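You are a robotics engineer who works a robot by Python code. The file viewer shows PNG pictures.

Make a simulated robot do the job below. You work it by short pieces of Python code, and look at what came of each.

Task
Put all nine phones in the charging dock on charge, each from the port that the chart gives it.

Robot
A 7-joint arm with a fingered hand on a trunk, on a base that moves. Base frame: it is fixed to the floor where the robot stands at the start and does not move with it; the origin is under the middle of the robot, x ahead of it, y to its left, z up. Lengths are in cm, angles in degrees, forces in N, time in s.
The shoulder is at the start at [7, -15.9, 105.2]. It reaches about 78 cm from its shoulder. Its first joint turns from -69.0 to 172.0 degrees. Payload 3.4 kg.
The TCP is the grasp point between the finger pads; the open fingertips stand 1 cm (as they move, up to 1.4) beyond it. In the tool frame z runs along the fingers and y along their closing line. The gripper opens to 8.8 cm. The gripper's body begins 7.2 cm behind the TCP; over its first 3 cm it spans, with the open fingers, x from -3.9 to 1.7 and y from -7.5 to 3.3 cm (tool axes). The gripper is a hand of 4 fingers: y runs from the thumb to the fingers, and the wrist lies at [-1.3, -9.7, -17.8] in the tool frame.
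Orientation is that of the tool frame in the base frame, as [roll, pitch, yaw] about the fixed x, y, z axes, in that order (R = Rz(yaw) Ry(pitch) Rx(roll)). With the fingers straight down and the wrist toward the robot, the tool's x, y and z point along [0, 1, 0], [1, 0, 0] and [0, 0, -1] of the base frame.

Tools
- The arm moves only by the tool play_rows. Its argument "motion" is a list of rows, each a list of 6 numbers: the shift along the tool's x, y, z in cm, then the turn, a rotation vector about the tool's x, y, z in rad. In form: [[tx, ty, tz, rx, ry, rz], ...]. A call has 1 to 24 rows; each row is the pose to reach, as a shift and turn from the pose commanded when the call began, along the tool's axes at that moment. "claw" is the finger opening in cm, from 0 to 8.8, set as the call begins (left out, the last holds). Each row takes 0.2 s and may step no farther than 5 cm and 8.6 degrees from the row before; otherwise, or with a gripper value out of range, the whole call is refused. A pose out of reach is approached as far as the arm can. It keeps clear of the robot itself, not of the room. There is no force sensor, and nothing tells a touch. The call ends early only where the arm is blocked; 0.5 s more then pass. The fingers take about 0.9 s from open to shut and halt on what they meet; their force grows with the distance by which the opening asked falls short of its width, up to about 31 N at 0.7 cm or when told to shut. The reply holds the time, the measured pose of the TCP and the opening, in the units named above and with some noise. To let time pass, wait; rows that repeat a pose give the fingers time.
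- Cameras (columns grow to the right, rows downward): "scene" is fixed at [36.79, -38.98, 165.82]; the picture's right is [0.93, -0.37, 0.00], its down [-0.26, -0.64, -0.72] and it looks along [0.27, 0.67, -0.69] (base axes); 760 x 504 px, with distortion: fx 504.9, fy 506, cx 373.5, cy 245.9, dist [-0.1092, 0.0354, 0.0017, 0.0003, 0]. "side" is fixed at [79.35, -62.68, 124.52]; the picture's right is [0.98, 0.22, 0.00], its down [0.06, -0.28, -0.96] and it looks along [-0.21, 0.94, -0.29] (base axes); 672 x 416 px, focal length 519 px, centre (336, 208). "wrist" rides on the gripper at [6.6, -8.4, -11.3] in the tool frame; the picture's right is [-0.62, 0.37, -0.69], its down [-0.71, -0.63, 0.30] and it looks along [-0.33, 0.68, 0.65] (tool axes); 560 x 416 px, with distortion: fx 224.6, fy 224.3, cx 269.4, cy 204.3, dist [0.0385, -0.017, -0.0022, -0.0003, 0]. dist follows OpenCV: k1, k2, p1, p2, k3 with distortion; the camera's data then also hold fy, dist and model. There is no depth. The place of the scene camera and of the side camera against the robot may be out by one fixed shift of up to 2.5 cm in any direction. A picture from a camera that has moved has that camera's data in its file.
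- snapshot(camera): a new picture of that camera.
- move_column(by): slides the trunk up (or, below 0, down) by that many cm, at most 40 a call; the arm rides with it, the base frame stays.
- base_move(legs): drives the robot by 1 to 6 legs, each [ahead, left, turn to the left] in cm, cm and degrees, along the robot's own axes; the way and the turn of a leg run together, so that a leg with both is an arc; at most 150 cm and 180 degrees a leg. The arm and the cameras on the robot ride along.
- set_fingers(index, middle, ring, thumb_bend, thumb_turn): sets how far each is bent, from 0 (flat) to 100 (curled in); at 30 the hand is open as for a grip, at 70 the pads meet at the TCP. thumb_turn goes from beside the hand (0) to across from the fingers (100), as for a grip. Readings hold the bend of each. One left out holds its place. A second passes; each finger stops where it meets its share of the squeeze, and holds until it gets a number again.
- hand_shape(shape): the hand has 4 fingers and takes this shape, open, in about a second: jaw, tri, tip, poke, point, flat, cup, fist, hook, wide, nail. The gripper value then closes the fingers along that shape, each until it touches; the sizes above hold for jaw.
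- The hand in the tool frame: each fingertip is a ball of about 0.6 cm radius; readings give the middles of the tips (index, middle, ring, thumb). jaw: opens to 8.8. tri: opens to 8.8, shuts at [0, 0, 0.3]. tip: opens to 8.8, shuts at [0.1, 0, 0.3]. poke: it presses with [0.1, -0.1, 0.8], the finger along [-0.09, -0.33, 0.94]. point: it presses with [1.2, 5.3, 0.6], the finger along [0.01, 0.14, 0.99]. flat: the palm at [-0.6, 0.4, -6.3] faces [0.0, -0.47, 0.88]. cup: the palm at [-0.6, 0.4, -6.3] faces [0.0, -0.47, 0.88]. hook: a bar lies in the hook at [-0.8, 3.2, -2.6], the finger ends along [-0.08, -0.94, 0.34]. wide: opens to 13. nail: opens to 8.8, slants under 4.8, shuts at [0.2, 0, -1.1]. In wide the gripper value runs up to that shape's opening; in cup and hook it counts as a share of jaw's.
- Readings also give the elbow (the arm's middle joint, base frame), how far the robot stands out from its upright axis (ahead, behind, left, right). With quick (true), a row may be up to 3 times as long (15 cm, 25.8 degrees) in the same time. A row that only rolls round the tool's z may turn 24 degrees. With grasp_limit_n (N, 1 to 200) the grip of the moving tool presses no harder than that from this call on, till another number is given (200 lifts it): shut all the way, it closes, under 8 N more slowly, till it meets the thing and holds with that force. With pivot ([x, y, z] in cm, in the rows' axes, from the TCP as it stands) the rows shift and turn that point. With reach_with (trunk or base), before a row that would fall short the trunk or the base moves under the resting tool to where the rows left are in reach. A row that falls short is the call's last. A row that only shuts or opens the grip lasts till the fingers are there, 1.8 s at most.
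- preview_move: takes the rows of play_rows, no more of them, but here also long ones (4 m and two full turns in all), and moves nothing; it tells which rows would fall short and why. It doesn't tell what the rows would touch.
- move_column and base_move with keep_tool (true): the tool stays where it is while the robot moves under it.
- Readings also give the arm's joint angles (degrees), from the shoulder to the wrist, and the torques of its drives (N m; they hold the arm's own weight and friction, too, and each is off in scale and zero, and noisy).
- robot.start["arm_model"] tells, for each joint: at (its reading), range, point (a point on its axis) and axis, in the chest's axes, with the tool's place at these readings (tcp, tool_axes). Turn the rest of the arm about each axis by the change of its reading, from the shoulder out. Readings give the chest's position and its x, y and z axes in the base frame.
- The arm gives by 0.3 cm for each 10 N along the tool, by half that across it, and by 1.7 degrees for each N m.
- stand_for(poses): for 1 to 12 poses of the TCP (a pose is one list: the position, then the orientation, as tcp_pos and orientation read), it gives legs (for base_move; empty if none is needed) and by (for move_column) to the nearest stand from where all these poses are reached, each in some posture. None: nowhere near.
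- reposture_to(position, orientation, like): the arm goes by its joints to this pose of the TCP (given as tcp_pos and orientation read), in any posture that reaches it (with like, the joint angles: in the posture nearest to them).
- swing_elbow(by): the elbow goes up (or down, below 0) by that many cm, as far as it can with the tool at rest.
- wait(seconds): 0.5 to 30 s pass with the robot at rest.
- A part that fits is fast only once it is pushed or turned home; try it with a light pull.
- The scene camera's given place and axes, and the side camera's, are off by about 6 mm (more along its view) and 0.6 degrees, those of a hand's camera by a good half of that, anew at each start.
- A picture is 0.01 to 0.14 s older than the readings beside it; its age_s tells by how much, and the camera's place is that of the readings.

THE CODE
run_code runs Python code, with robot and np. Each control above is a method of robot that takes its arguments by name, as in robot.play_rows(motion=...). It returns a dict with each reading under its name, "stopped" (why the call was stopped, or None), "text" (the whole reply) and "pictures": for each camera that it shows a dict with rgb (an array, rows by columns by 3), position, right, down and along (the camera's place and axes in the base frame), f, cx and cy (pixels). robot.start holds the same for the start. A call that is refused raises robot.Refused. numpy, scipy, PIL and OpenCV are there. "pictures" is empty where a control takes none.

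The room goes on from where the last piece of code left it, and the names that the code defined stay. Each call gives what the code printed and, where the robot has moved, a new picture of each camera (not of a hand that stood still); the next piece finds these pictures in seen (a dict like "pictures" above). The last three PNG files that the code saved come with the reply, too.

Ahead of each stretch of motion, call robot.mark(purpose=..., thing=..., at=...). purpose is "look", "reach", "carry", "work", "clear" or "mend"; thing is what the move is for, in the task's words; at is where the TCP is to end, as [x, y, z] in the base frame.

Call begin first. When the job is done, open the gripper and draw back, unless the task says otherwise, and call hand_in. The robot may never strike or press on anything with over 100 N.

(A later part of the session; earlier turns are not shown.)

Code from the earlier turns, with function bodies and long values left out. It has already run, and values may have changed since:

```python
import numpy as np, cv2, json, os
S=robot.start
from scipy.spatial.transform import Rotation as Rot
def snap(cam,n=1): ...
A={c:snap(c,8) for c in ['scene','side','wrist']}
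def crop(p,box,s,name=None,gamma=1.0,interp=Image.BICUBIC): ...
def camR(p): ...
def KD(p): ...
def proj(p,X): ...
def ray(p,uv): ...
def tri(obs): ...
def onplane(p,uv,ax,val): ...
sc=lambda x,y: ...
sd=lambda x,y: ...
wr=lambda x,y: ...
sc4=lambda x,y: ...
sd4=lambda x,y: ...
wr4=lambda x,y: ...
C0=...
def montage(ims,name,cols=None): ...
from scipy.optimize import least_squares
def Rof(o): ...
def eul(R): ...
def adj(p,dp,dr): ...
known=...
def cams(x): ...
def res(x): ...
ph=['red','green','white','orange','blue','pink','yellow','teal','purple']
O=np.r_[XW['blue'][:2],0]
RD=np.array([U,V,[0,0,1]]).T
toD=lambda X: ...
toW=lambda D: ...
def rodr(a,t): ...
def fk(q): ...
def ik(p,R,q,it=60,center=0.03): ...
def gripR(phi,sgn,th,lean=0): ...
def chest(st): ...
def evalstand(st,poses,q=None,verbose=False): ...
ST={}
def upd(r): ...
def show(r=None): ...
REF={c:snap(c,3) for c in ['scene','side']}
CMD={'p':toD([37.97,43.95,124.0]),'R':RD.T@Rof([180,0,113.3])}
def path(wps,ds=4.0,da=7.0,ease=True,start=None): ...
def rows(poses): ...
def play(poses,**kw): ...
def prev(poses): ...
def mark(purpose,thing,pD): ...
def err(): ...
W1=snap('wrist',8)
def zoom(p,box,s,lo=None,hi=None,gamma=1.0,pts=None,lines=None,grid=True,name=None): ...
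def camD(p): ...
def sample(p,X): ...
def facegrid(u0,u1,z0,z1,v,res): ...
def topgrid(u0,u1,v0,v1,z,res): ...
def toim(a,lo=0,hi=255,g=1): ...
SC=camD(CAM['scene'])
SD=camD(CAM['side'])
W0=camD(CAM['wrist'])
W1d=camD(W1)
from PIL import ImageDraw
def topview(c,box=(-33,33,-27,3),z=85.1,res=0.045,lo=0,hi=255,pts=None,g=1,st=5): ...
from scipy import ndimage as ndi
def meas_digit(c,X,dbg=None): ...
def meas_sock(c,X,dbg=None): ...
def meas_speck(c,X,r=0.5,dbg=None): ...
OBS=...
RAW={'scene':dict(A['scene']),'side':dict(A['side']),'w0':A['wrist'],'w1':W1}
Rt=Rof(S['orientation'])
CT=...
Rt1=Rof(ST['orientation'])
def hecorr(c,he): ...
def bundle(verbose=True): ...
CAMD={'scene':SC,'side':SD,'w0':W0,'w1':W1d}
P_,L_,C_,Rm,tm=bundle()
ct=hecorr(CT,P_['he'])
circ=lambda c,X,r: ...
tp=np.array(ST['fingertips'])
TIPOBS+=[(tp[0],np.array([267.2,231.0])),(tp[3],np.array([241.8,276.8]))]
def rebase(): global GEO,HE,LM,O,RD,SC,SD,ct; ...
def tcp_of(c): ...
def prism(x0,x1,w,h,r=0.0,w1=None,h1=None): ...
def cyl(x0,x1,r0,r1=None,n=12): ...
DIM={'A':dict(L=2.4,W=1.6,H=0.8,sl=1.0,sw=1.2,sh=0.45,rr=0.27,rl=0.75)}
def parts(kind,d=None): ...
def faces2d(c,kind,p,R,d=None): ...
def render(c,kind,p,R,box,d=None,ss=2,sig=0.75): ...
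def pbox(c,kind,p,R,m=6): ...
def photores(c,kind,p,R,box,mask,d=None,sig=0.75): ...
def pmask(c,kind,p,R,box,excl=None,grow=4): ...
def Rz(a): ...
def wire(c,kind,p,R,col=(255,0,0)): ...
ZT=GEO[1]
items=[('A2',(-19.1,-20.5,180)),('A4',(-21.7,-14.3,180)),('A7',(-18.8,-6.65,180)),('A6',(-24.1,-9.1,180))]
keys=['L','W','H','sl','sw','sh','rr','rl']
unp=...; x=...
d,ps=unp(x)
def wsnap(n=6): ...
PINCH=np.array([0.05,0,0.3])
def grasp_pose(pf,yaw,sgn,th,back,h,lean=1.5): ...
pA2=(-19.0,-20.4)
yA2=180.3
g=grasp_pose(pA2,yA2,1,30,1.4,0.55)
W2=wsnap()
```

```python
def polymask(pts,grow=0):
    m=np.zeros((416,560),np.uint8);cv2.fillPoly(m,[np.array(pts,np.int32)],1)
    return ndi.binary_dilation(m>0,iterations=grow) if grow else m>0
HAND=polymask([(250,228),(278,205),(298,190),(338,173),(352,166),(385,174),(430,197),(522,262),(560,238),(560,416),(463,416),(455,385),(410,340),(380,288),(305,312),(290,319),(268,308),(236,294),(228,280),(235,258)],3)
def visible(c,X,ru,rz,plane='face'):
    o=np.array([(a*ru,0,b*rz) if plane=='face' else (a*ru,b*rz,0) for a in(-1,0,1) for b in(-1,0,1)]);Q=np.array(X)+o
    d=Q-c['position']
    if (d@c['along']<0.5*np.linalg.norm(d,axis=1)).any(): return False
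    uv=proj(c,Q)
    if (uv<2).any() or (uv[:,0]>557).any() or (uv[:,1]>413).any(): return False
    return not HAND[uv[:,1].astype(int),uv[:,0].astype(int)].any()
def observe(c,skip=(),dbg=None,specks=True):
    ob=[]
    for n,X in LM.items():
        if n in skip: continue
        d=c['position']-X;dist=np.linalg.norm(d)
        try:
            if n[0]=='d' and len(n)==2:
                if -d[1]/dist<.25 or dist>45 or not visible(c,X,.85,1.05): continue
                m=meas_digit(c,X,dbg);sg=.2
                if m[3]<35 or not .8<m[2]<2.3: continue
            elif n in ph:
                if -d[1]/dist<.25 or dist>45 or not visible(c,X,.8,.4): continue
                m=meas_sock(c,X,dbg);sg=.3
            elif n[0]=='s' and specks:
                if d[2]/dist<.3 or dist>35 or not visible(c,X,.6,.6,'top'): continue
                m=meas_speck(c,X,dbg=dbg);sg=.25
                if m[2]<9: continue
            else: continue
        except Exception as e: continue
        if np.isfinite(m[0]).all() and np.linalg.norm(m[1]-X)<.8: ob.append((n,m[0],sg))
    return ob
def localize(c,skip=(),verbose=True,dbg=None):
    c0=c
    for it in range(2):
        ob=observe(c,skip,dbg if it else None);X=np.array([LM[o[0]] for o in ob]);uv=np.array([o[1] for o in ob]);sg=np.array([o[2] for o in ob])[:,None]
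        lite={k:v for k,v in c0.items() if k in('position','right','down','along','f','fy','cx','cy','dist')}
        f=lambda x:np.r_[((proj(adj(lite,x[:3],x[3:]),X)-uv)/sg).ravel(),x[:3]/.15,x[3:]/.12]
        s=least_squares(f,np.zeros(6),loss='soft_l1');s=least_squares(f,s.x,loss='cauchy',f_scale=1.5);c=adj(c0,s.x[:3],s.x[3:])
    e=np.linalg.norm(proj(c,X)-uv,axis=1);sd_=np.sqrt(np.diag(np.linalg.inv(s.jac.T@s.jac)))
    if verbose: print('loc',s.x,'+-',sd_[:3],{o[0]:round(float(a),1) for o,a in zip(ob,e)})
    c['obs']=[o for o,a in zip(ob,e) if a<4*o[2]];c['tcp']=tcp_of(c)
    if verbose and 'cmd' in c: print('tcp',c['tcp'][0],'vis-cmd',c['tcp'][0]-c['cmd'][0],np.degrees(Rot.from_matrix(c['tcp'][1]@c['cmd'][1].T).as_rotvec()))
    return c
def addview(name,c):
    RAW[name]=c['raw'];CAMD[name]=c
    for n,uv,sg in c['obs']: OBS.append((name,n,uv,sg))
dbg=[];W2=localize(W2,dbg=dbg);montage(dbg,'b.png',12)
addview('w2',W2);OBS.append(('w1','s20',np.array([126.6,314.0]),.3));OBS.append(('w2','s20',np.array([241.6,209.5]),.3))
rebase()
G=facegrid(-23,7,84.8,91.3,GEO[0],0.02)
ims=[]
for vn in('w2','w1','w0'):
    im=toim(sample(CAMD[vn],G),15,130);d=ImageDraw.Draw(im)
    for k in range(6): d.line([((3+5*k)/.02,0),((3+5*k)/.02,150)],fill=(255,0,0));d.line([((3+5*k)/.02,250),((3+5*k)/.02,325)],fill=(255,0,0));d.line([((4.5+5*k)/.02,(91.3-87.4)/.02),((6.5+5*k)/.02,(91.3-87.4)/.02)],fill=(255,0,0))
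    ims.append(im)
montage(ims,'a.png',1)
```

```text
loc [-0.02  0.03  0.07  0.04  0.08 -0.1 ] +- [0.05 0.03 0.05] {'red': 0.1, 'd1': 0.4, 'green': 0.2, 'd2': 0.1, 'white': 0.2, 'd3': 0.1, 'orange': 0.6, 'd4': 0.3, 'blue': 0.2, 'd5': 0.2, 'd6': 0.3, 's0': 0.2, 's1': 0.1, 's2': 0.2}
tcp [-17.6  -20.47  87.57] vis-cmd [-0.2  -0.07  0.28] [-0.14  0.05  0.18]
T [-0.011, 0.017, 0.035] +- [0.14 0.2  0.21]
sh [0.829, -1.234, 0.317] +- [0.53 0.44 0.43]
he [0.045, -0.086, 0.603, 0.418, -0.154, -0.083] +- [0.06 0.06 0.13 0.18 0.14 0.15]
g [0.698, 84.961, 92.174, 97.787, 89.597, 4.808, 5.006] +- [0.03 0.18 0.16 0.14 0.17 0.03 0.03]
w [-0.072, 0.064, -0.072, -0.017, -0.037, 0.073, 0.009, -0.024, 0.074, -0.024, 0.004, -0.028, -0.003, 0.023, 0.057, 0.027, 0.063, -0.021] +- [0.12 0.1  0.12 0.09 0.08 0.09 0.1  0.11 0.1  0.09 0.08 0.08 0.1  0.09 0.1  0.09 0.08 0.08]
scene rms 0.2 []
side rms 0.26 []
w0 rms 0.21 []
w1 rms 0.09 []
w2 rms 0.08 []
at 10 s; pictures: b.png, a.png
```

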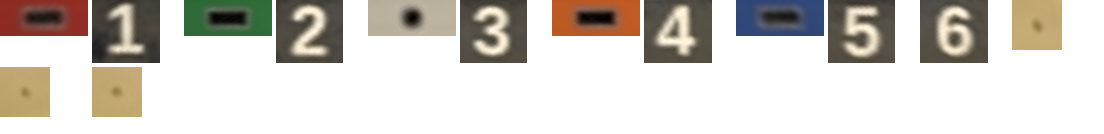

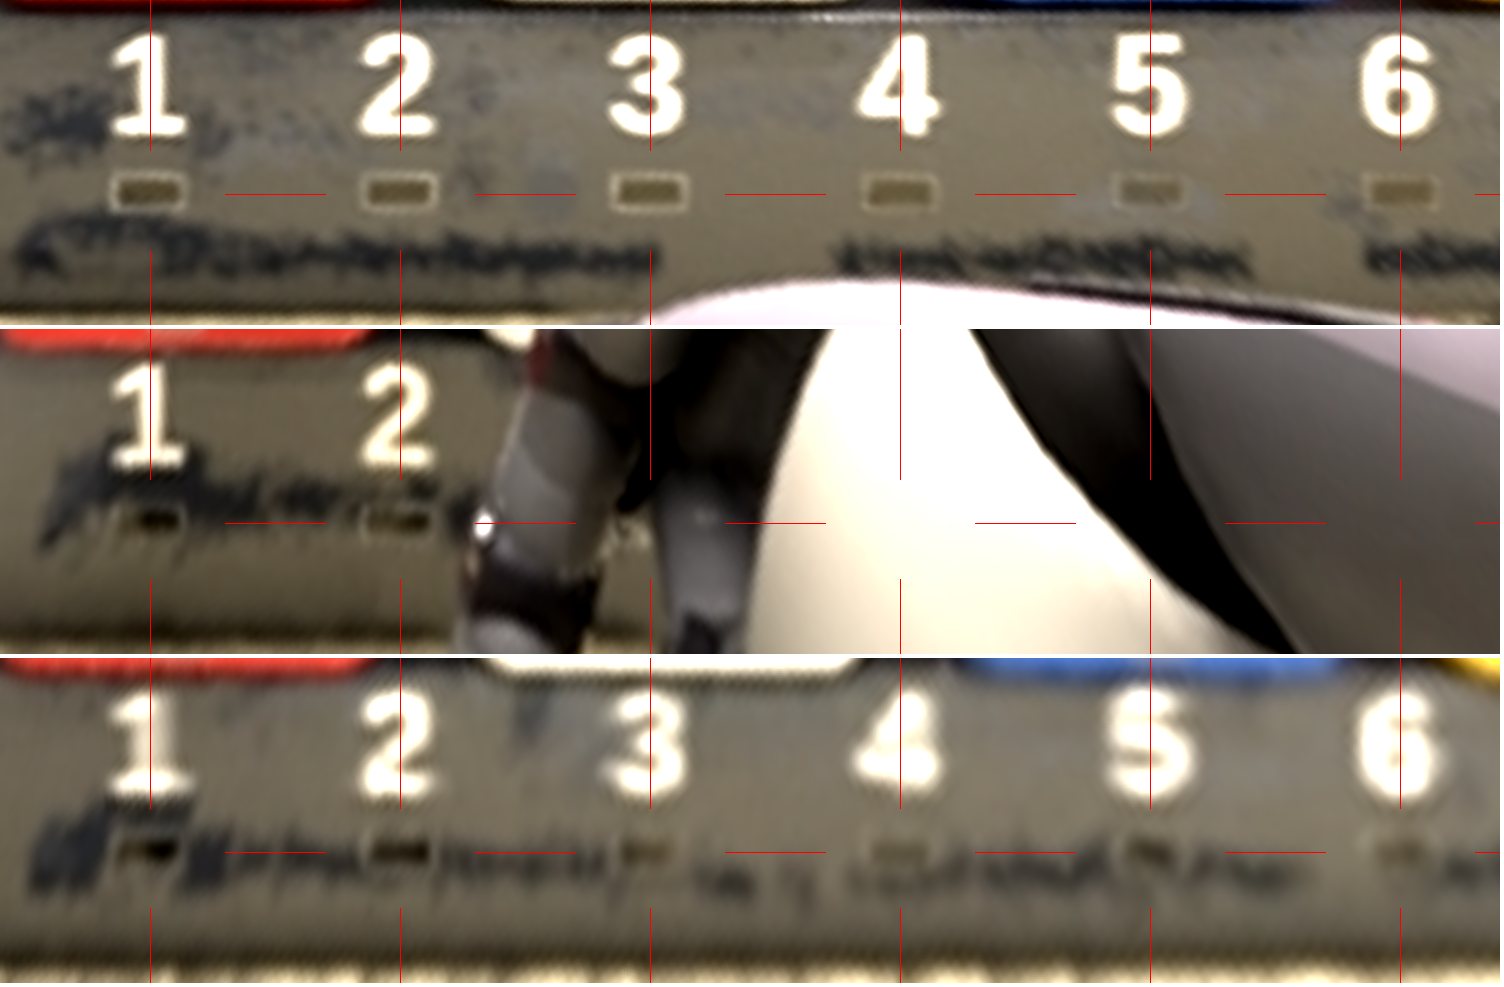

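```python
ZT=GEO[1]
PORT={k:np.array([GEO[6]*(k-5),GEO[0],ZT+2.49]) for k in range(1,10)}
def fingmask(c,grow=1):
    tp=np.array(c['st']['fingertips']);m=np.zeros((416,560),np.uint8)
    i=proj(ct,tp[0])[0];t=proj(ct,tp[3])[0];P=lambda q:tuple(int(round(v-.5)) for v in q)
    cv2.line(m,P(i),P(i+[14,-11]),1,18);cv2.line(m,P(i+[14,-11]),(345,185),1,22)
    cv2.line(m,P(t),P(t+[4,10]),1,21);cv2.line(m,P(t+[8,4]),P(t+[8,12]),1,22);cv2.line(m,P(t+[14,12]),P(t+[45,12]),1,30)
    m=(m>0)|polymask([(283,244),(295,228),(345,180),(560,230),(560,416),(290,325),(270,295),(283,270),(290,255)])
    return ndi.binary_dilation(m,iterations=grow)
def fit_table(c,kind,p,yaw,excl=None,sigs=(1.6,.8),verbose=True):
    H=DIM[kind]['H'];x=np.r_[p[:2],yaw];un=lambda x:(np.array([x[0],x[1],ZT+H/2]),Rz(x[2]))
    for sg in sigs:
        bx=pbox(c,kind,*un(x),m=8);m=pmask(c,kind,*un(x),bx,excl,grow=3 if sg<1 else 5)
        s=least_squares(lambda x:photores(c,kind,*un(x),bx,m,sig=sg)/8,x,loss='soft_l1',x_scale=[.1,.1,2],max_nfev=15);x=s.x
    if verbose: print('plug on table',x,'rms',round(8*np.sqrt(np.mean(s.fun**2)),1))
    return x
W2=localize(hecorr(camD(W2['raw']),HE)|{k:W2[k] for k in('raw','st')}|{'cmd':(CMD['p'].copy(),CMD['R'].copy())},verbose=False)
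x=fit_table(W2,'A',pA2,yA2,fingmask(W2))
g=grasp_pose(x[:2],x[2],1,30,1.4,0.5);off=W2['tcp'][0]-CMD['p'];print(off)
play(path([(g[0]-off,g[1])],ds=.8));show();err()
W3=localize(wsnap(4))
tp=np.array(ST['fingertips']);print('tips',W3['tcp'][0]+tp[[0,3]]@W3['tcp'][1].T-[0,0,ZT])
x=fit_table(W3,'A',x[:2],x[2],fingmask(W3))
zoom(W3,(190,190,310,310),8,lines=wire(W3,'A',np.r_[x[:2],ZT+.36],Rz(x[2])),name='a.png')
zoom(snap('side',2),(255,215,335,275),10,name='b.png')
```

```text
plug on table [-18.98 -20.39 180.69] rms 12.3
[-0.2  -0.08  0.27]
t 10.7 tcpD [-17.25 -20.4   86.  ] ori [178.4, -30.2, 113.0] open 2.81 stopped None 
 q [88.4, 57.2, 53.2, 129.6, 6.8, 41.1, -52.3] tau [6.95, -0.33, 1.62, 0.45, -0.01, -0.1, -0.38] 
 tips [[0.05, 1.84, 0.35], [-0.82, -0.31, -3.91], [-2.1, -0.55, -4.7], [0.1, -2.04, 0.26]] bend [57.0, 93.0, 95.0, 57.0, 100.0] elbow [ 17.36 -36.78 115.33] chest [7.33, 18.44, 117.59]
meas-cmd [-0.06 -0.1   0.57] [-0.12  0.21  0.01]
loc [-0.02  0.17  0.05  0.02  0.07 -0.09] +- [0.04 0.02 0.05] {'red': 0.3, 'd1': 0.2, 'green': 0.3, 'd2': 0.0, 'white': 0.1, 'd3': 0.1, 'orange': 0.2, 'd4': 0.1, 'blue': 0.1, 'd5': 0.1, 'd6': 0.1, 's0': 0.1, 's1': 0.1, 's2': 0.2, 's20': 0.2}
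tcp [-17.32 -20.47  85.86] vis-cmd [-0.13 -0.17  0.43] [-0.14  0.24 -0.05]
tips [[-17.56 -18.63   0.67]
 [-17.52 -22.51   0.68]]
plug on table [-19.   -20.36 180.65] rms 16.0
at 11 s; pictures: scene, wrist, side, a.png, b.png
```

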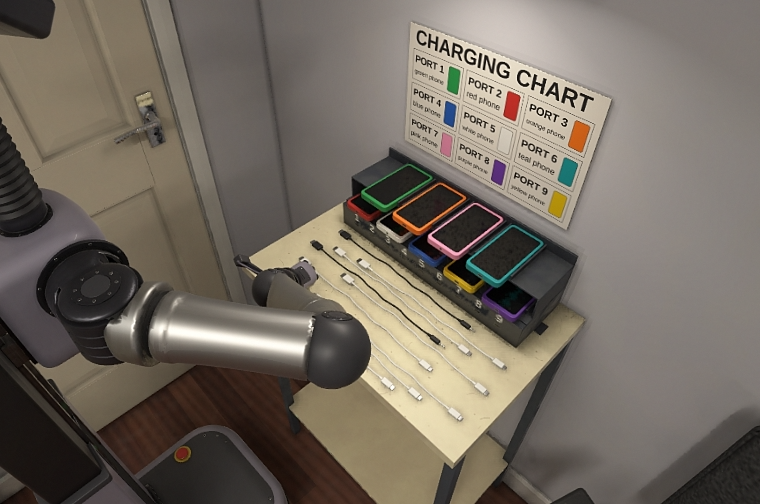

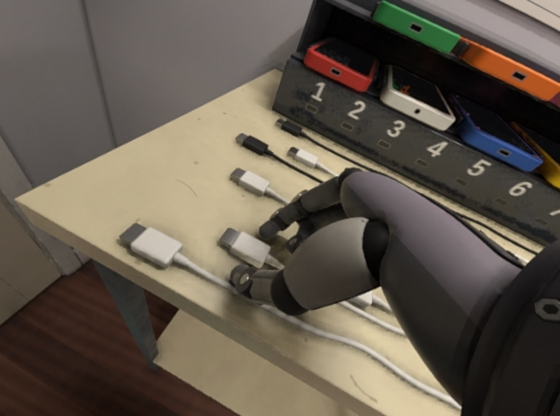

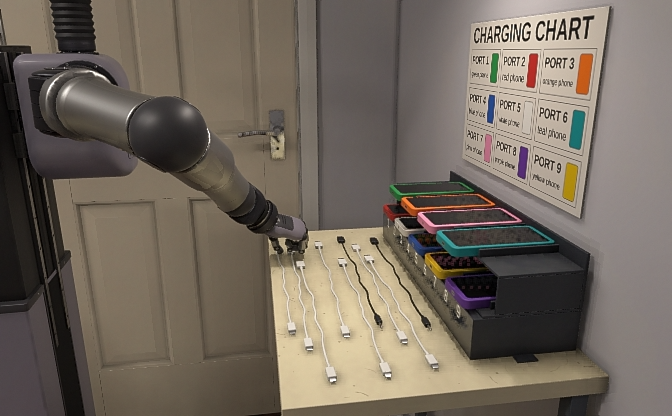

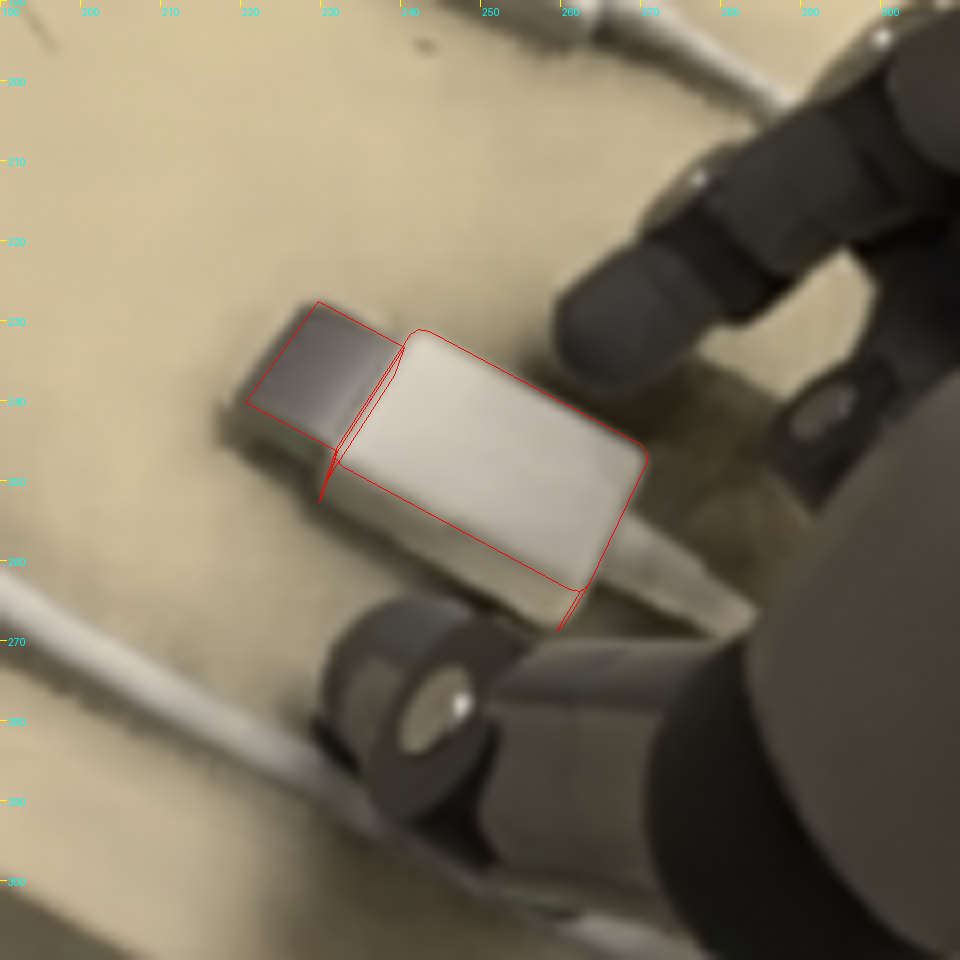

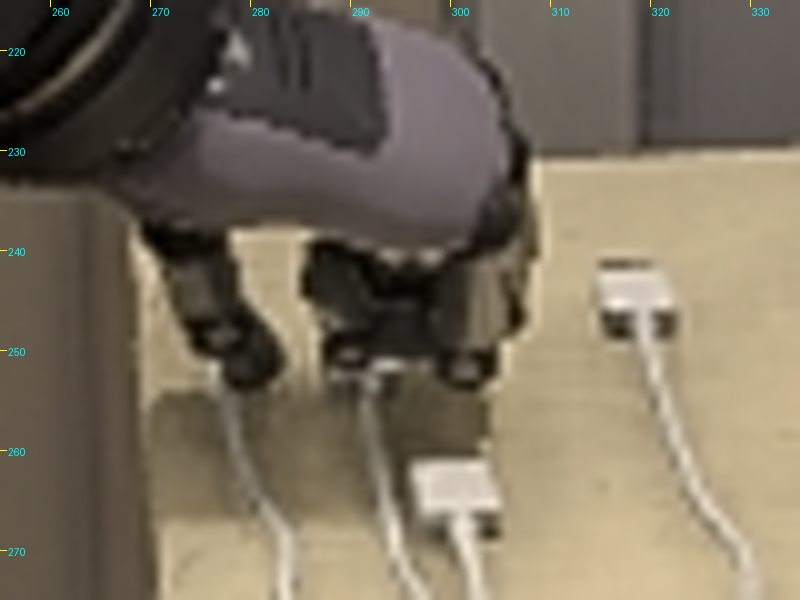

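```python
play([(CMD['p']+[0,0.1,0],CMD['R'])],claw=0);show();err()
W4=localize(wsnap(4))
tp=np.array(ST['fingertips']);print('tips',W4['tcp'][0]+tp[[0,3]]@W4['tcp'][1].T-[0,0,ZT])
x=fit_table(W4,'A',x[:2],x[2],fingmask(W4))
zoom(W4,(200,205,300,295),10,lines=wire(W4,'A',np.r_[x[:2],ZT+.36],Rz(x[2])),name='a.png')
```

```text
t 11.6 tcpD [-17.31 -20.43  86.05] ori [178.6, -30.2, 113.1] open 0.98 stopped None 
 q [88.7, 57.1, 53.1, 129.5, 7.2, 40.8, -52.4] tau [7.58, 0.16, 2.21, -0.74, -0.11, 0.36, -0.37] 
 tips [[0.03, 1.09, 0.37], [-0.82, -0.31, -3.91], [-2.1, -0.55, -4.7], [0.22, -1.56, 0.42]] bend [64.0, 93.0, 95.0, 64.0, 100.0] elbow [ 17.43 -36.44 115.32] chest [7.47, 18.51, 117.48]
meas-cmd [-0.11 -0.23  0.62] [-0.29  0.2   0.22]
loc [-0.07 -0.08 -0.1  -0.05  0.07 -0.1 ] +- [0.05 0.02 0.05] {'red': 0.2, 'd1': 0.2, 'green': 0.2, 'd2': 0.0, 'white': 0.1, 'd3': 0.1, 'orange': 0.3, 'd4': 0.1, 'blue': 0.2, 'd5': 0.1, 'd6': 0.1, 's0': 0.1, 's1': 0.1, 's2': 0.0}
tcp [-17.35 -20.51  85.92] vis-cmd [-0.16 -0.32  0.49] [-0.3   0.34  0.15]
tips [[-17.58 -19.42   0.68]
 [-17.73 -22.07   0.68]]
plug on table [-18.97 -20.86 192.59] rms 19.0
at 12 s; pictures: scene, wrist, side, a.png
```

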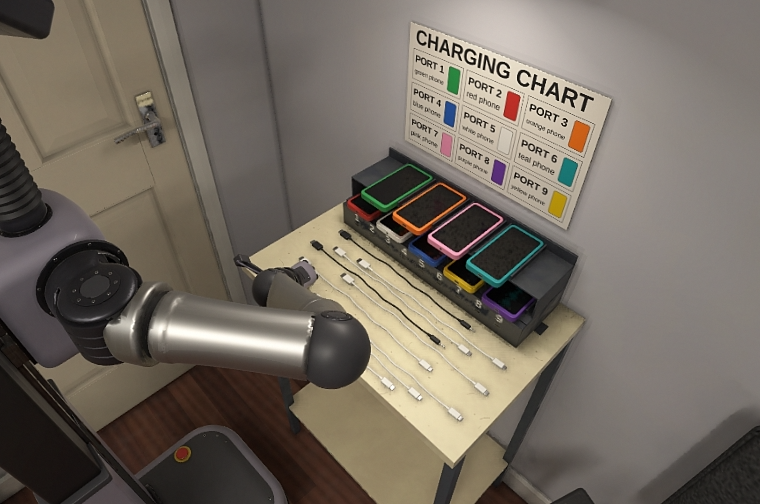

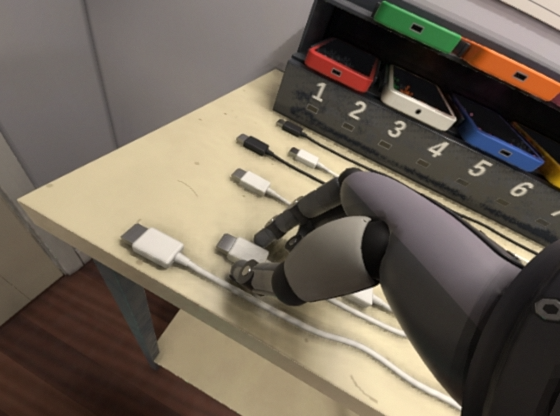

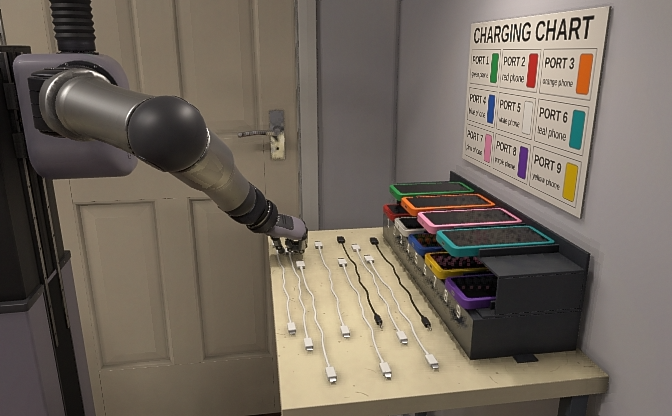

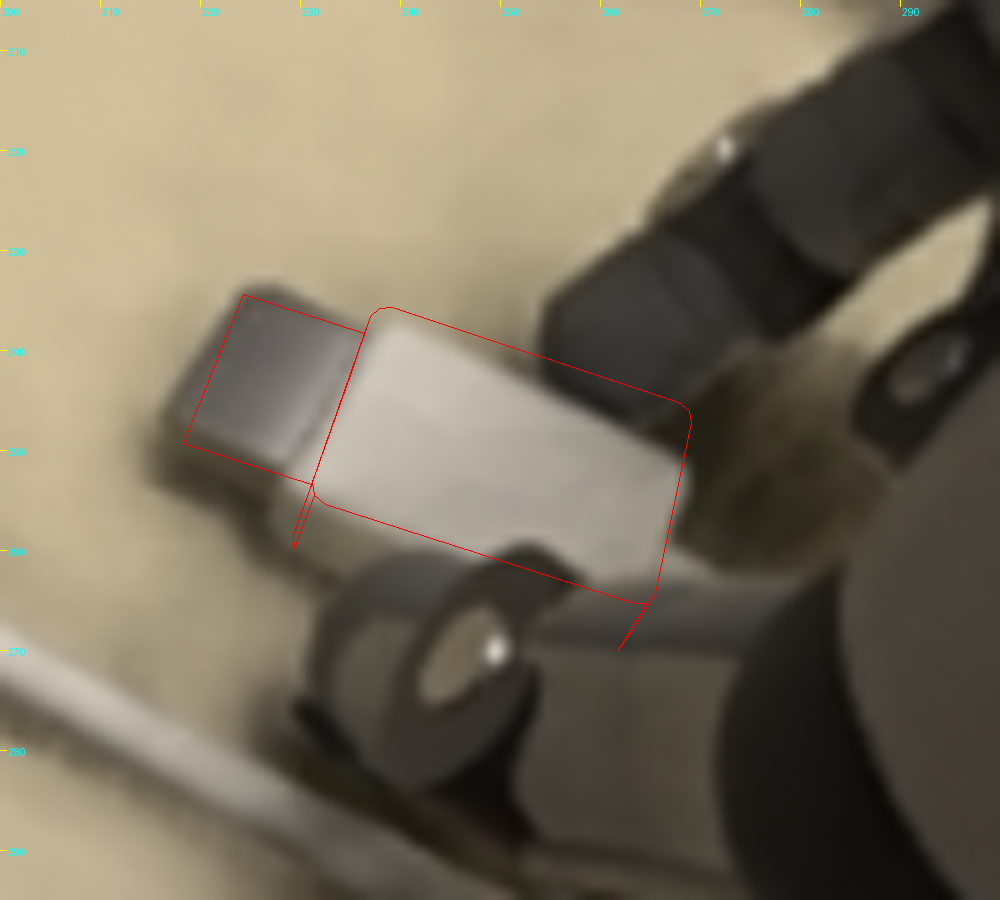

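```python
def medges(kind,d):
    L,W,H,sl,sw,sh=[d[k] for k in('L','W','H','sl','sw','sh')];r=d.get('r',.1);E=[]
    X,Y,Z=np.eye(3)
    def add(nm,a,b,n1,n2,r): E.append((nm,np.array(a,float),np.array(b,float),n1,n2,r))
    if kind=='R':
        add('bl',(-L+.3,0,0),(-.3,0,0),'+',None,W/2);add('br',(-L+.3,0,0),(-.3,0,0),'-',None,W/2)
        add('sl',(.25,0,0),(sl-.1,0,0),'+',None,sw/2);add('sr',(.25,0,0),(sl-.1,0,0),'-',None,sw/2)
        add('bf',(0,0,0),(0,0,0),'cap',X,W/2-d.get('r',.05));add('bb',(-L,0,0),(-L,0,0),'cap',-X,W/2-d.get('r',.05));add('sf',(sl,0,0),(sl,0,0),'cap',X,sw/2*.8)
        return E
    for s,nm in((1,'l'),(-1,'r')):
        add('bt'+nm,(-L+.25,s*W/2,H/2),(-.2,s*W/2,H/2),Z,s*Y,r);add('bb'+nm,(-L+.25,s*W/2,-H/2),(-.2,s*W/2,-H/2),-Z,s*Y,r)
        add('st'+nm,(.2,s*sw/2,sh/2),(sl-.2,s*sw/2,sh/2),Z,s*Y,d.get('rs',.03));add('sb'+nm,(.2,s*sw/2,-sh/2),(sl-.2,s*sw/2,-sh/2),-Z,s*Y,d.get('rs',.03))
    add('btf',(0,-sw/2+.1,H/2),(0,sw/2-.1,H/2),Z,X,r);add('btb',(-L,-W/2+.2,H/2),(-L,W/2-.2,H/2),Z,-X,r)
    add('stf',(sl,-sw/2+.15,sh/2),(sl,sw/2-.15,sh/2),Z,X,.03)
    return E
def edgepts(c,kind,p,R,d=None,n=12):
    d=d or DIM[kind];cp=R.T@(c['position']-p);out={};t=((np.arange(n)+.5)/n)[:,None]
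    for nm,a,b,n1,n2,r in medges(kind,d):
        v=cp-(a+b)/2;v/=np.linalg.norm(v)
        if isinstance(n1,str):
            if n1=='cap':
                w=np.array([0,v[1],v[2]]);w/=np.linalg.norm(w);w*= -1 if v@n2>0 else 1;w2=np.cross([1,0,0],w);an=(t-.5)*1.4
                out[nm]=(a+r*(np.cos(an)*w+np.sin(an)*w2))@R.T+p;continue
            o=np.cross(v,[1,0,0]);o/=np.linalg.norm(o);o*=(1 if n1=='+' else -1)*r
        else:
            f1,f2=v@n1>0,v@n2>0
            if not(f1 or f2): continue
            if f1 and f2: nn=(n1+n2)/2**.5
            else:
                nn=np.cross(b-a,v);nn/=np.linalg.norm(nn);nn*=np.sign(nn@(n1+n2))
            o=r*(nn-n1-n2)
        out[nm]=(a+o+t*(b-a))@R.T+p
    return out
def edgemeas(c,kind,p,R,excl=None,rng=2.5,skip=(),d=None):
    M=[];img=c.setdefault('_f32',c['avg'].astype(np.float32));s=np.arange(-rng-1,rng+1.01,.125)
    for nm,Q in edgepts(c,kind,p,R,d).items():
        if nm in skip: continue
        uv=proj(c,Q);tg=np.gradient(uv,axis=0);ln=np.linalg.norm(uv[-1]-uv[0]);tg/=np.linalg.norm(tg,axis=1)[:,None];nr=np.c_[-tg[:,1],tg[:,0]]
        ok=(uv>2).all(1)&(uv[:,0]<img.shape[1]-2)&(uv[:,1]<img.shape[0]-2)
        if excl is not None: ok&=~excl[np.clip(uv[:,1].astype(int),0,415),np.clip(uv[:,0].astype(int),0,559)]
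        for idx in np.array_split(np.arange(len(uv)),3 if ln>16 else 2 if ln>7 else 1):
            idx=idx[ok[idx]]
            if len(idx)<2: continue
            g=(uv[idx,None]+s[None,:,None]*nr[idx,None]-.5).astype(np.float32);pr=cv2.remap(img,g[...,0],g[...,1],cv2.INTER_CUBIC).mean(0)
            gr=np.linalg.norm(ndi.gaussian_filter1d(pr,2.5,axis=0,order=1,mode='nearest'),axis=1)*8
            pk=[i for i in range(4,len(s)-4) if gr[i]>=gr[i-1] and gr[i]>gr[i+1] and abs(s[i])<=rng]
            if not pk: continue
            i=max(pk,key=lambda i:gr[i]*np.exp(-.5*(s[i]/(rng*.7))**2))
            if gr[i]<12: continue
            o=s[i]+.125*.5*(gr[i-1]-gr[i+1])/(gr[i-1]-2*gr[i]+gr[i+1]);nn=nr[idx].mean(0)
            M.append((nm,idx,uv[idx].mean(0)+o*nn,nn,.25 if gr[i]>35 else .45))
    return M
def edgeres(c,kind,p,R,M,d=None):
    E=edgepts(c,kind,p,R,d);ok=[m for m in M if m[0] in E]
    return np.array([(proj(c,E[m[0]][m[1]].mean(0))[0]-m[2])@m[3]/m[4] if m[0] in E else 0 for m in M])
def ewire(c,kind,p,R,col=(255,0,0)): return [(proj(c,Q),col) for Q in edgepts(c,kind,p,R).values()]
def efit(c,kind,un,x0,prior=None,excl=None,skip=(),rngs=(3.5,2.5,1.5,1.2)):
    x=np.array(x0,float)
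    for rg in rngs:
        M=edgemeas(c,kind,*un(x),excl,rg,skip)
        f=lambda x:np.r_[edgeres(c,kind,*un(x),M),prior(x) if prior else (x-x0)*.01]
        s=least_squares(f,x,loss='soft_l1' if rg>2 else 'cauchy',f_scale=1.5);x=s.x
    e=edgeres(c,kind,*un(x),M)*np.array([m[4] for m in M]);c['M']=M;c['eres']=[(m[0],round(float(a),1)) for m,a in zip(M,e)]
    return x,np.sqrt(np.diag(np.linalg.pinv(s.jac.T@s.jac))),np.sqrt(np.mean(e**2))
def fit_table(c,kind,p,yaw,excl=None,skip=('bbl','bbr'),verbose=True,**kw):
    un=lambda x:(np.array([x[0],x[1],ZT+DIM[kind]['H']/2]),Rz(x[2]))
    x,sd_,rms=efit(c,kind,un,np.r_[p[:2],yaw],None,excl,skip,**kw)
    if verbose: print('plug on table',x,'+-',sd_,'rms %.2f'%rms,len(c['M']))
    return x
DIM['A'].update(H=.76,r=.1,sl=.88)
W1c=CAMD['w1'];W1c['st']=W2['st']
sets={'A1':((-23.9,-23.2,180),[W2,W3]),'A2':((-19,-20.39,180.4),[W1c,W2,W3]),'A4':((-21.6,-14.37,180),[W1c,W2,W3]),'A6':((-24,-9.14,180),[W1c,W2,W3]),'A7':((-18.74,-6.83,180),[W1c,W2,W3])}
xs={k:fit_table(v[1][-1],'A',v[0][:2],v[0][2],fingmask(v[1][-1])) for k,v in sets.items()}
keys=['L','W','H','sl','sw','sh','r'];x=np.r_[[DIM['A'][k] for k in keys],np.concatenate(list(xs.values()))]
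def unp(x):
    d=dict(DIM['A'],**dict(zip(keys,x[:7])));return d,[(np.array([a[0],a[1],ZT+d['H']/2]),Rz(a[2])) for a in x[7:].reshape(-1,3)]
for rg in(2,1.5,1.2):
    d,ps=unp(x);jobs=[(c,i,edgemeas(c,'A',*ps[i],fingmask(c),rg,('bbl','bbr'),d)) for i,k in enumerate(sets) for c in sets[k][1]]
    def f(x):
        d,ps=unp(x);return np.concatenate([edgeres(c,'A',*ps[i],M,d) for c,i,M in jobs]+[[(x[6]-.1)/.04,(x[5]-.45)/.03]])
    s=least_squares(f,x,loss='cauchy',f_scale=1.5);x=s.x
print(x,np.sqrt(np.diag(np.linalg.pinv(s.jac.T@s.jac)))[:7],np.median(np.abs(s.fun)))
d,ps=unp(x);DIM['A']=d
x4=fit_table(W4,'A',(-19.03,-20.7),181,fingmask(W4));print(W4['eres'])
tz=lambda c,x,bx,s:zoom(c,bx,s,lines=ewire(c,'A',np.r_[x[:2],ZT+DIM['A']['H']/2],Rz(x[2])),pts=[m[2] for m in c.get('M',[])])
x1=fit_table(W3,'A',x[7:9],x[9],fingmask(W3))
montage([tz(W4,x4,(210,222,280,282),11),tz(W3,x1,(115,215,195,280),10)],'a.png')
```

```text
plug on table [-23.83 -23.3  180.66] +- [0.01 0.01 0.49] rms 0.34 17
plug on table [-19.02 -20.34 180.04] +- [0.01 0.01 0.68] rms 0.38 15
plug on table [-21.62 -14.35 178.61] +- [0.01 0.03 1.19] rms 0.18 12
plug on table [-23.97  -9.18 178.43] +- [0.02 0.04 1.69] rms 0.13 9
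plug on table [-18.75  -6.88 177.85] +- [0.02 0.04 1.89] rms 0.26 10
[  2.31   1.52   0.74   0.91   1.21   0.47   0.06 -23.81 -23.31 180.81 -19.01 -20.36 180.12 -21.61 -14.37 179.54 -23.96  -9.16 179.29 -18.73  -6.84 178.27] [0.02 0.03 0.02 0.01 0.01 0.02 0.05] 0.6174454758676594
plug on table [-18.98 -20.87 182.01] +- [0.01 0.01 0.71] rms 0.37 14
[('btl', 0.1), ('stl', 0.1), ('stl', 0.3), ('sbl', -0.3), ('sbl', -0.3), ('btr', -0.1), ('btr', 0.2), ('str', -0.3), ('btf', 0.1), ('btf', 0.3), ('btb', 0.1), ('btb', -0.3), ('stf', -0.8), ('stf', -0.8)]
plug on table [-23.82 -23.3  180.94] +- [0.01 0.01 0.42] rms 0.32 18
at 12 s; pictures: a.png
```

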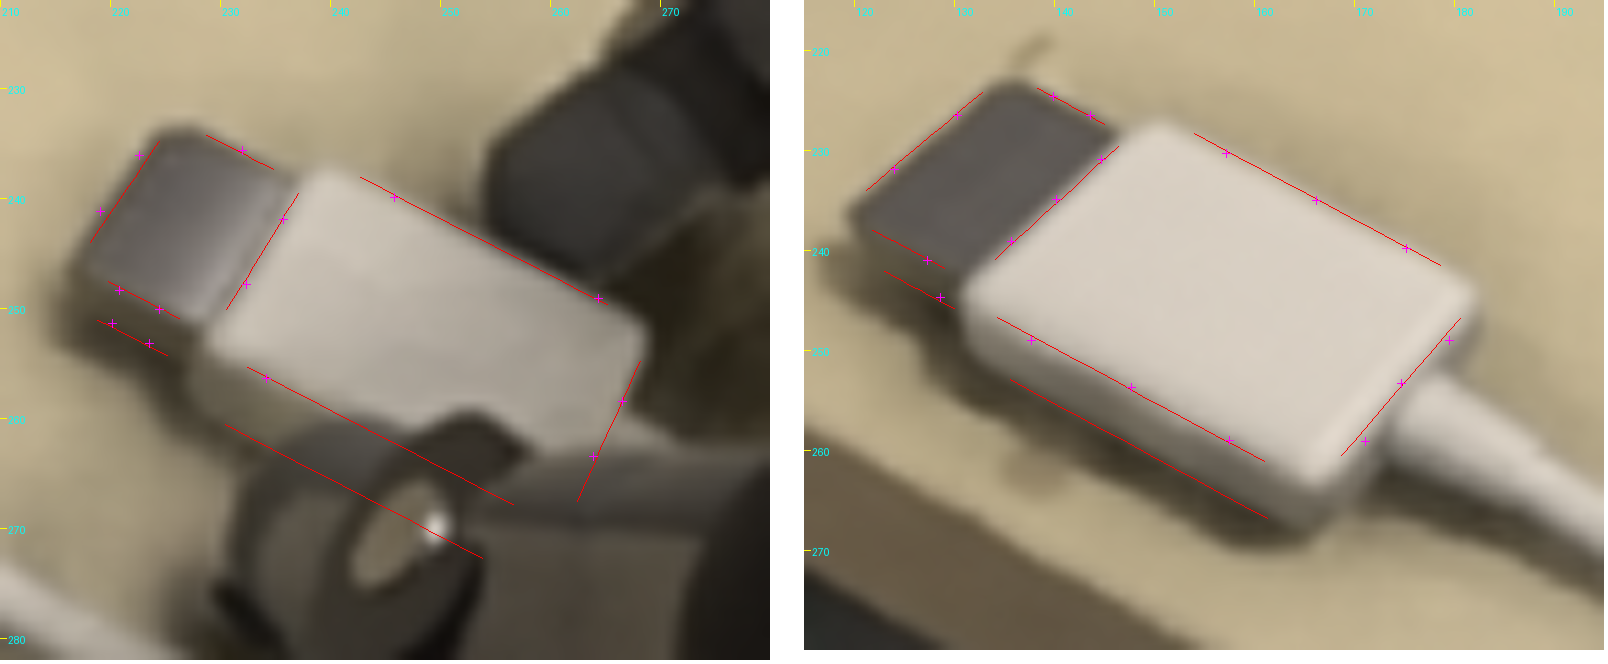

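```python
def intool(c,p,R):
    pt,Rt=c['tcp'];return Rt.T@(p-pt),Rt.T@R
def pinchinfo(c,ph_,Rh):
    tp=np.array(c['st']['fingertips'])[[0,3]];return (tp-ph_)@Rh
HOLD=intool(W4,np.r_[x4[:2],ZT+DIM['A']['H']/2],Rz(x4[2]));G0=pinchinfo(W4,*HOLD);print(G0)
def toolcam(c):
    q=dict(ct);q['avg']=c['avg'];q['st']=c['st'];return q
def fit_hand(c,kind,hold,g0,skip=('bbl','bbr'),verbose=True,rngs=(5,3.5,2.5,1.5,1.2),sp=8,excl=None):
    """plug pose in the tool frame; g0: the two fingertip centres in the plug frame when gripped"""
    q=toolcam(c);tp=np.array(c['st']['fingertips'])[[0,3]];mid=tp.mean(0);gm=g0.mean(0)
    def un(x):
        R=hold[1]@Rot.from_rotvec(np.radians(x[3:])).as_matrix();return mid-R@(gm+x[:3]),R
    def prior(x):
        p,R=un(x);g=(tp-p)@R;dl=(g[0]-g[1])-(g0[0]-g0[1])
        return np.r_[x[0]/.15,x[1]/.025,x[2]/.05,dl[0]/.15,dl[2]/.1,x[4]/sp]
    x,sd_,rms=efit(q,kind,un,np.zeros(6),prior,fingmask(c) if excl is None else excl,skip,rngs)
    p,R=un(x);c['M']=q['M'];c['eres']=q['eres']
    if verbose: print('in hand d',x,'+-',sd_,'rms %.2f'%rms,len(q['M']),'tip',p+R[:,0]*DIM[kind]['sl'])
    return p,R
def hz(c,kind,hold,bx=(205,210,295,285),s=10,extra=[],**kw): return zoom(c,bx,s,lines=ewire(ct,kind,*hold)+extra,pts=[m[2] for m in c.get('M',[])],**kw)
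mark('carry','USB plug of the cable for port 9',(20,-1,87.6))
p=CMD['p']
play(path([(p+[0,0,2.5],CMD['R']),((-9,-18,96),gripR(165,1,30,1.5))],ds=3));show();err()
W5=localize(wsnap(4));H5=fit_hand(W5,'A',HOLD,G0)
hz(W5,'A',H5,name='a.png')
```

```text
[[-1.45 -1.39  0.31]
 [-1.21  1.25  0.31]]
t 13.2 tcpD [ -9.21 -18.48  96.23] ori [178.3, -30.0, 97.4] open 0.0 stopped None 
 q [109.4, 77.5, 52.5, 140.6, 32.2, 49.0, -66.9] tau [7.69, -1.69, 4.44, 0.15, -0.37, -0.12, -0.17] 
 tips [[0.63, -2.14, -1.06], [-0.84, -0.11, -4.17], [-2.07, -0.62, -4.95], [-0.48, 1.13, -0.49]] bend [80.0, 94.0, 97.0, 79.0, 100.0] elbow [ 22.01 -45.07 119.05] chest [7.49, 18.44, 117.72]
meas-cmd [-0.21 -0.48  0.23] [-0.02  0.02  0.05]
loc [-0.13 -0.01 -0.06 -0.01 -0.05 -0.02] +- [0.04 0.03 0.04] {'red': 0.2, 'd1': 0.1, 'green': 0.1, 'd2': 0.0, 'white': 0.1, 'd3': 0.1, 'orange': 0.1, 'd4': 0.1, 'pink': 0.2, 'teal': 0.0, 's1': 0.2, 's2': 0.0, 's20': 0.2, 's3': 0.0}
tcp [ -9.15 -18.43  96.07] vis-cmd [-0.15 -0.43  0.07] [ 0.01  0.1  -0.01]
in hand d [-0.16  0.   -0.2  17.73  2.32 -5.24] +- [0.04 0.03 0.04 1.32 5.9  5.22] rms 0.71 9 tip [ 2.03 -0.46  0.61]
at 13 s; pictures: scene, wrist, side, a.png
```

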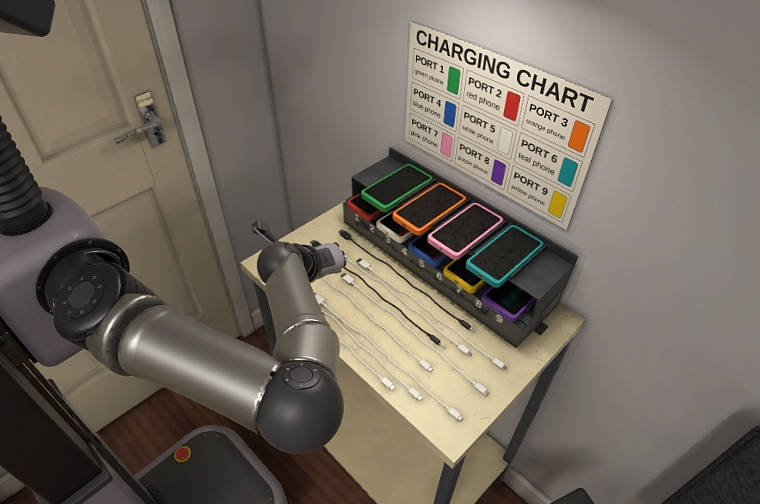

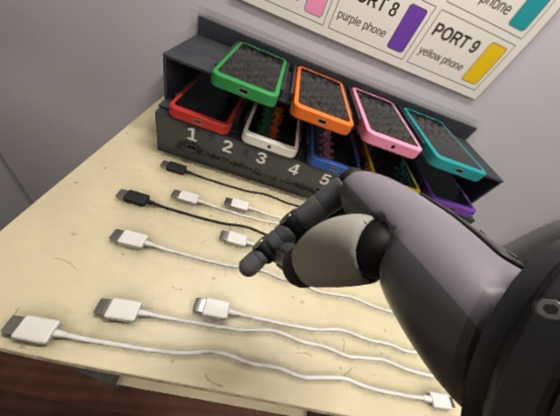

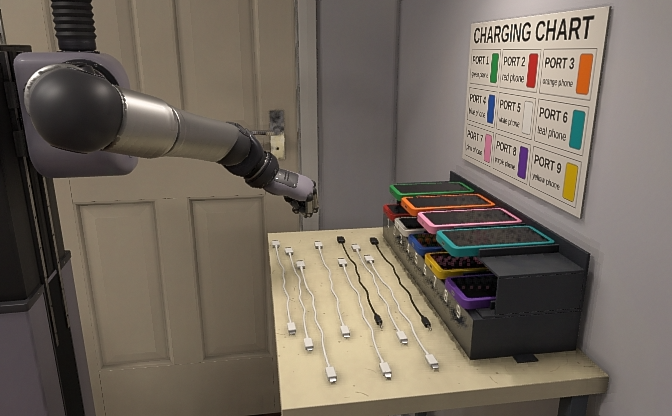

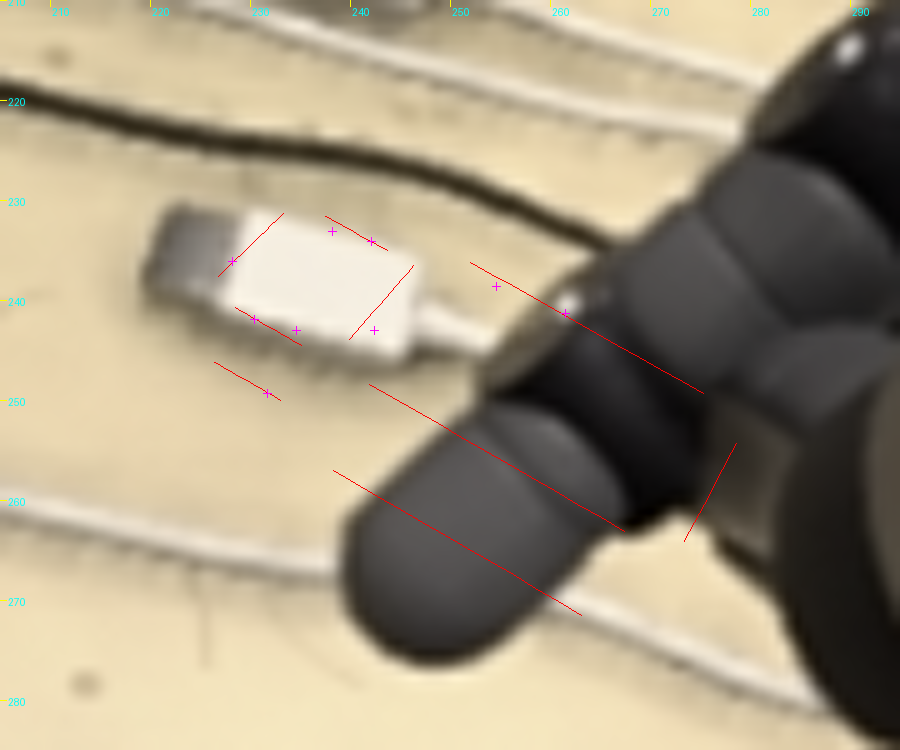

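```python
xA2=fit_table(W5,'A',(-19.0,-20.8),181,HAND,rngs=(6,4,2.5,1.5,1.2))
mark('mend','USB plug of the cable for port 9',(-17.5,-20.6,86))
r=upd(robot.hand_shape(shape='nail'));show()
g=grasp_pose(xA2[:2],xA2[2],1,25,1.3,0.5,0)
play(path([(g[0]+[0,0,3.5],g[1])],ds=3),claw=2.6);show();err()
W6=localize(wsnap(4));tp=np.array(ST['fingertips'])
zoom(W6,(200,160,360,330),7,hi=200,lines=[circ(ct,tp[0],.55),circ(ct,tp[3],.55)],name='a.png')
zoom(snap('side',2),(255,190,335,260),11,hi=200,name='b.png')
```

```text
plug on table [-18.97 -20.88 182.52] +- [0.01 0.01 0.63] rms 0.18 14
t 14.1 tcpD [ -9.19 -18.49  96.22] ori [178.3, -30.0, 97.3] open 7.86 stopped None 
 q [109.4, 77.4, 52.5, 140.6, 32.2, 49.1, -66.8] tau [7.17, -2.35, 4.49, 0.1, -0.37, -0.22, -0.17] 
 tips [[0.05, 4.62, 0.24], [-0.84, -0.19, -3.91], [-1.99, -0.6, -4.73], [-0.16, -4.34, 0.28]] bend [33.0, 93.0, 95.0, 32.0, 100.0] elbow [ 22.01 -45.07 119.05] chest [7.48, 18.42, 117.72]
t 15.5 tcpD [-17.64 -20.82  89.17] ori [179.8, -25.2, 114.0] open 2.87 stopped None 
 q [95.1, 56.3, 54.2, 133.7, 20.5, 46.2, -62.3] tau [8.97, -0.95, 4.34, 0.43, -0.4, -0.18, -0.15] 
 tips [[0.11, 1.98, -0.96], [-0.81, -0.23, -3.95], [-1.99, -0.6, -4.73], [0.12, -2.26, -1.14]] bend [68.0, 93.0, 95.0, 46.0, 100.0] elbow [ 16.88 -36.27 117.52] chest [7.35, 18.55, 117.86]
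meas-cmd [-0.15 -0.01 -0.04] [ 0.17  0.21 -0.1 ]
loc [-0.1  -0.    0.08  0.03 -0.02 -0.01] +- [0.04 0.03 0.05] {'red': 0.1, 'd1': 0.2, 'green': 0.1, 'd2': 0.1, 'white': 0.1, 'd3': 0.1, 'orange': 0.3, 'blue': 0.0, 'd6': 0.1, 'yellow': 0.1, 'd7': 1.4, 's0': 0.1, 's1': 0.1, 's2': 0.1}
tcp [-17.74 -20.82  89.1 ] vis-cmd [-0.24 -0.01 -0.11] [ 0.34  0.31 -0.11]
at 16 s; pictures: scene, wrist, side, a.png, b.png
```

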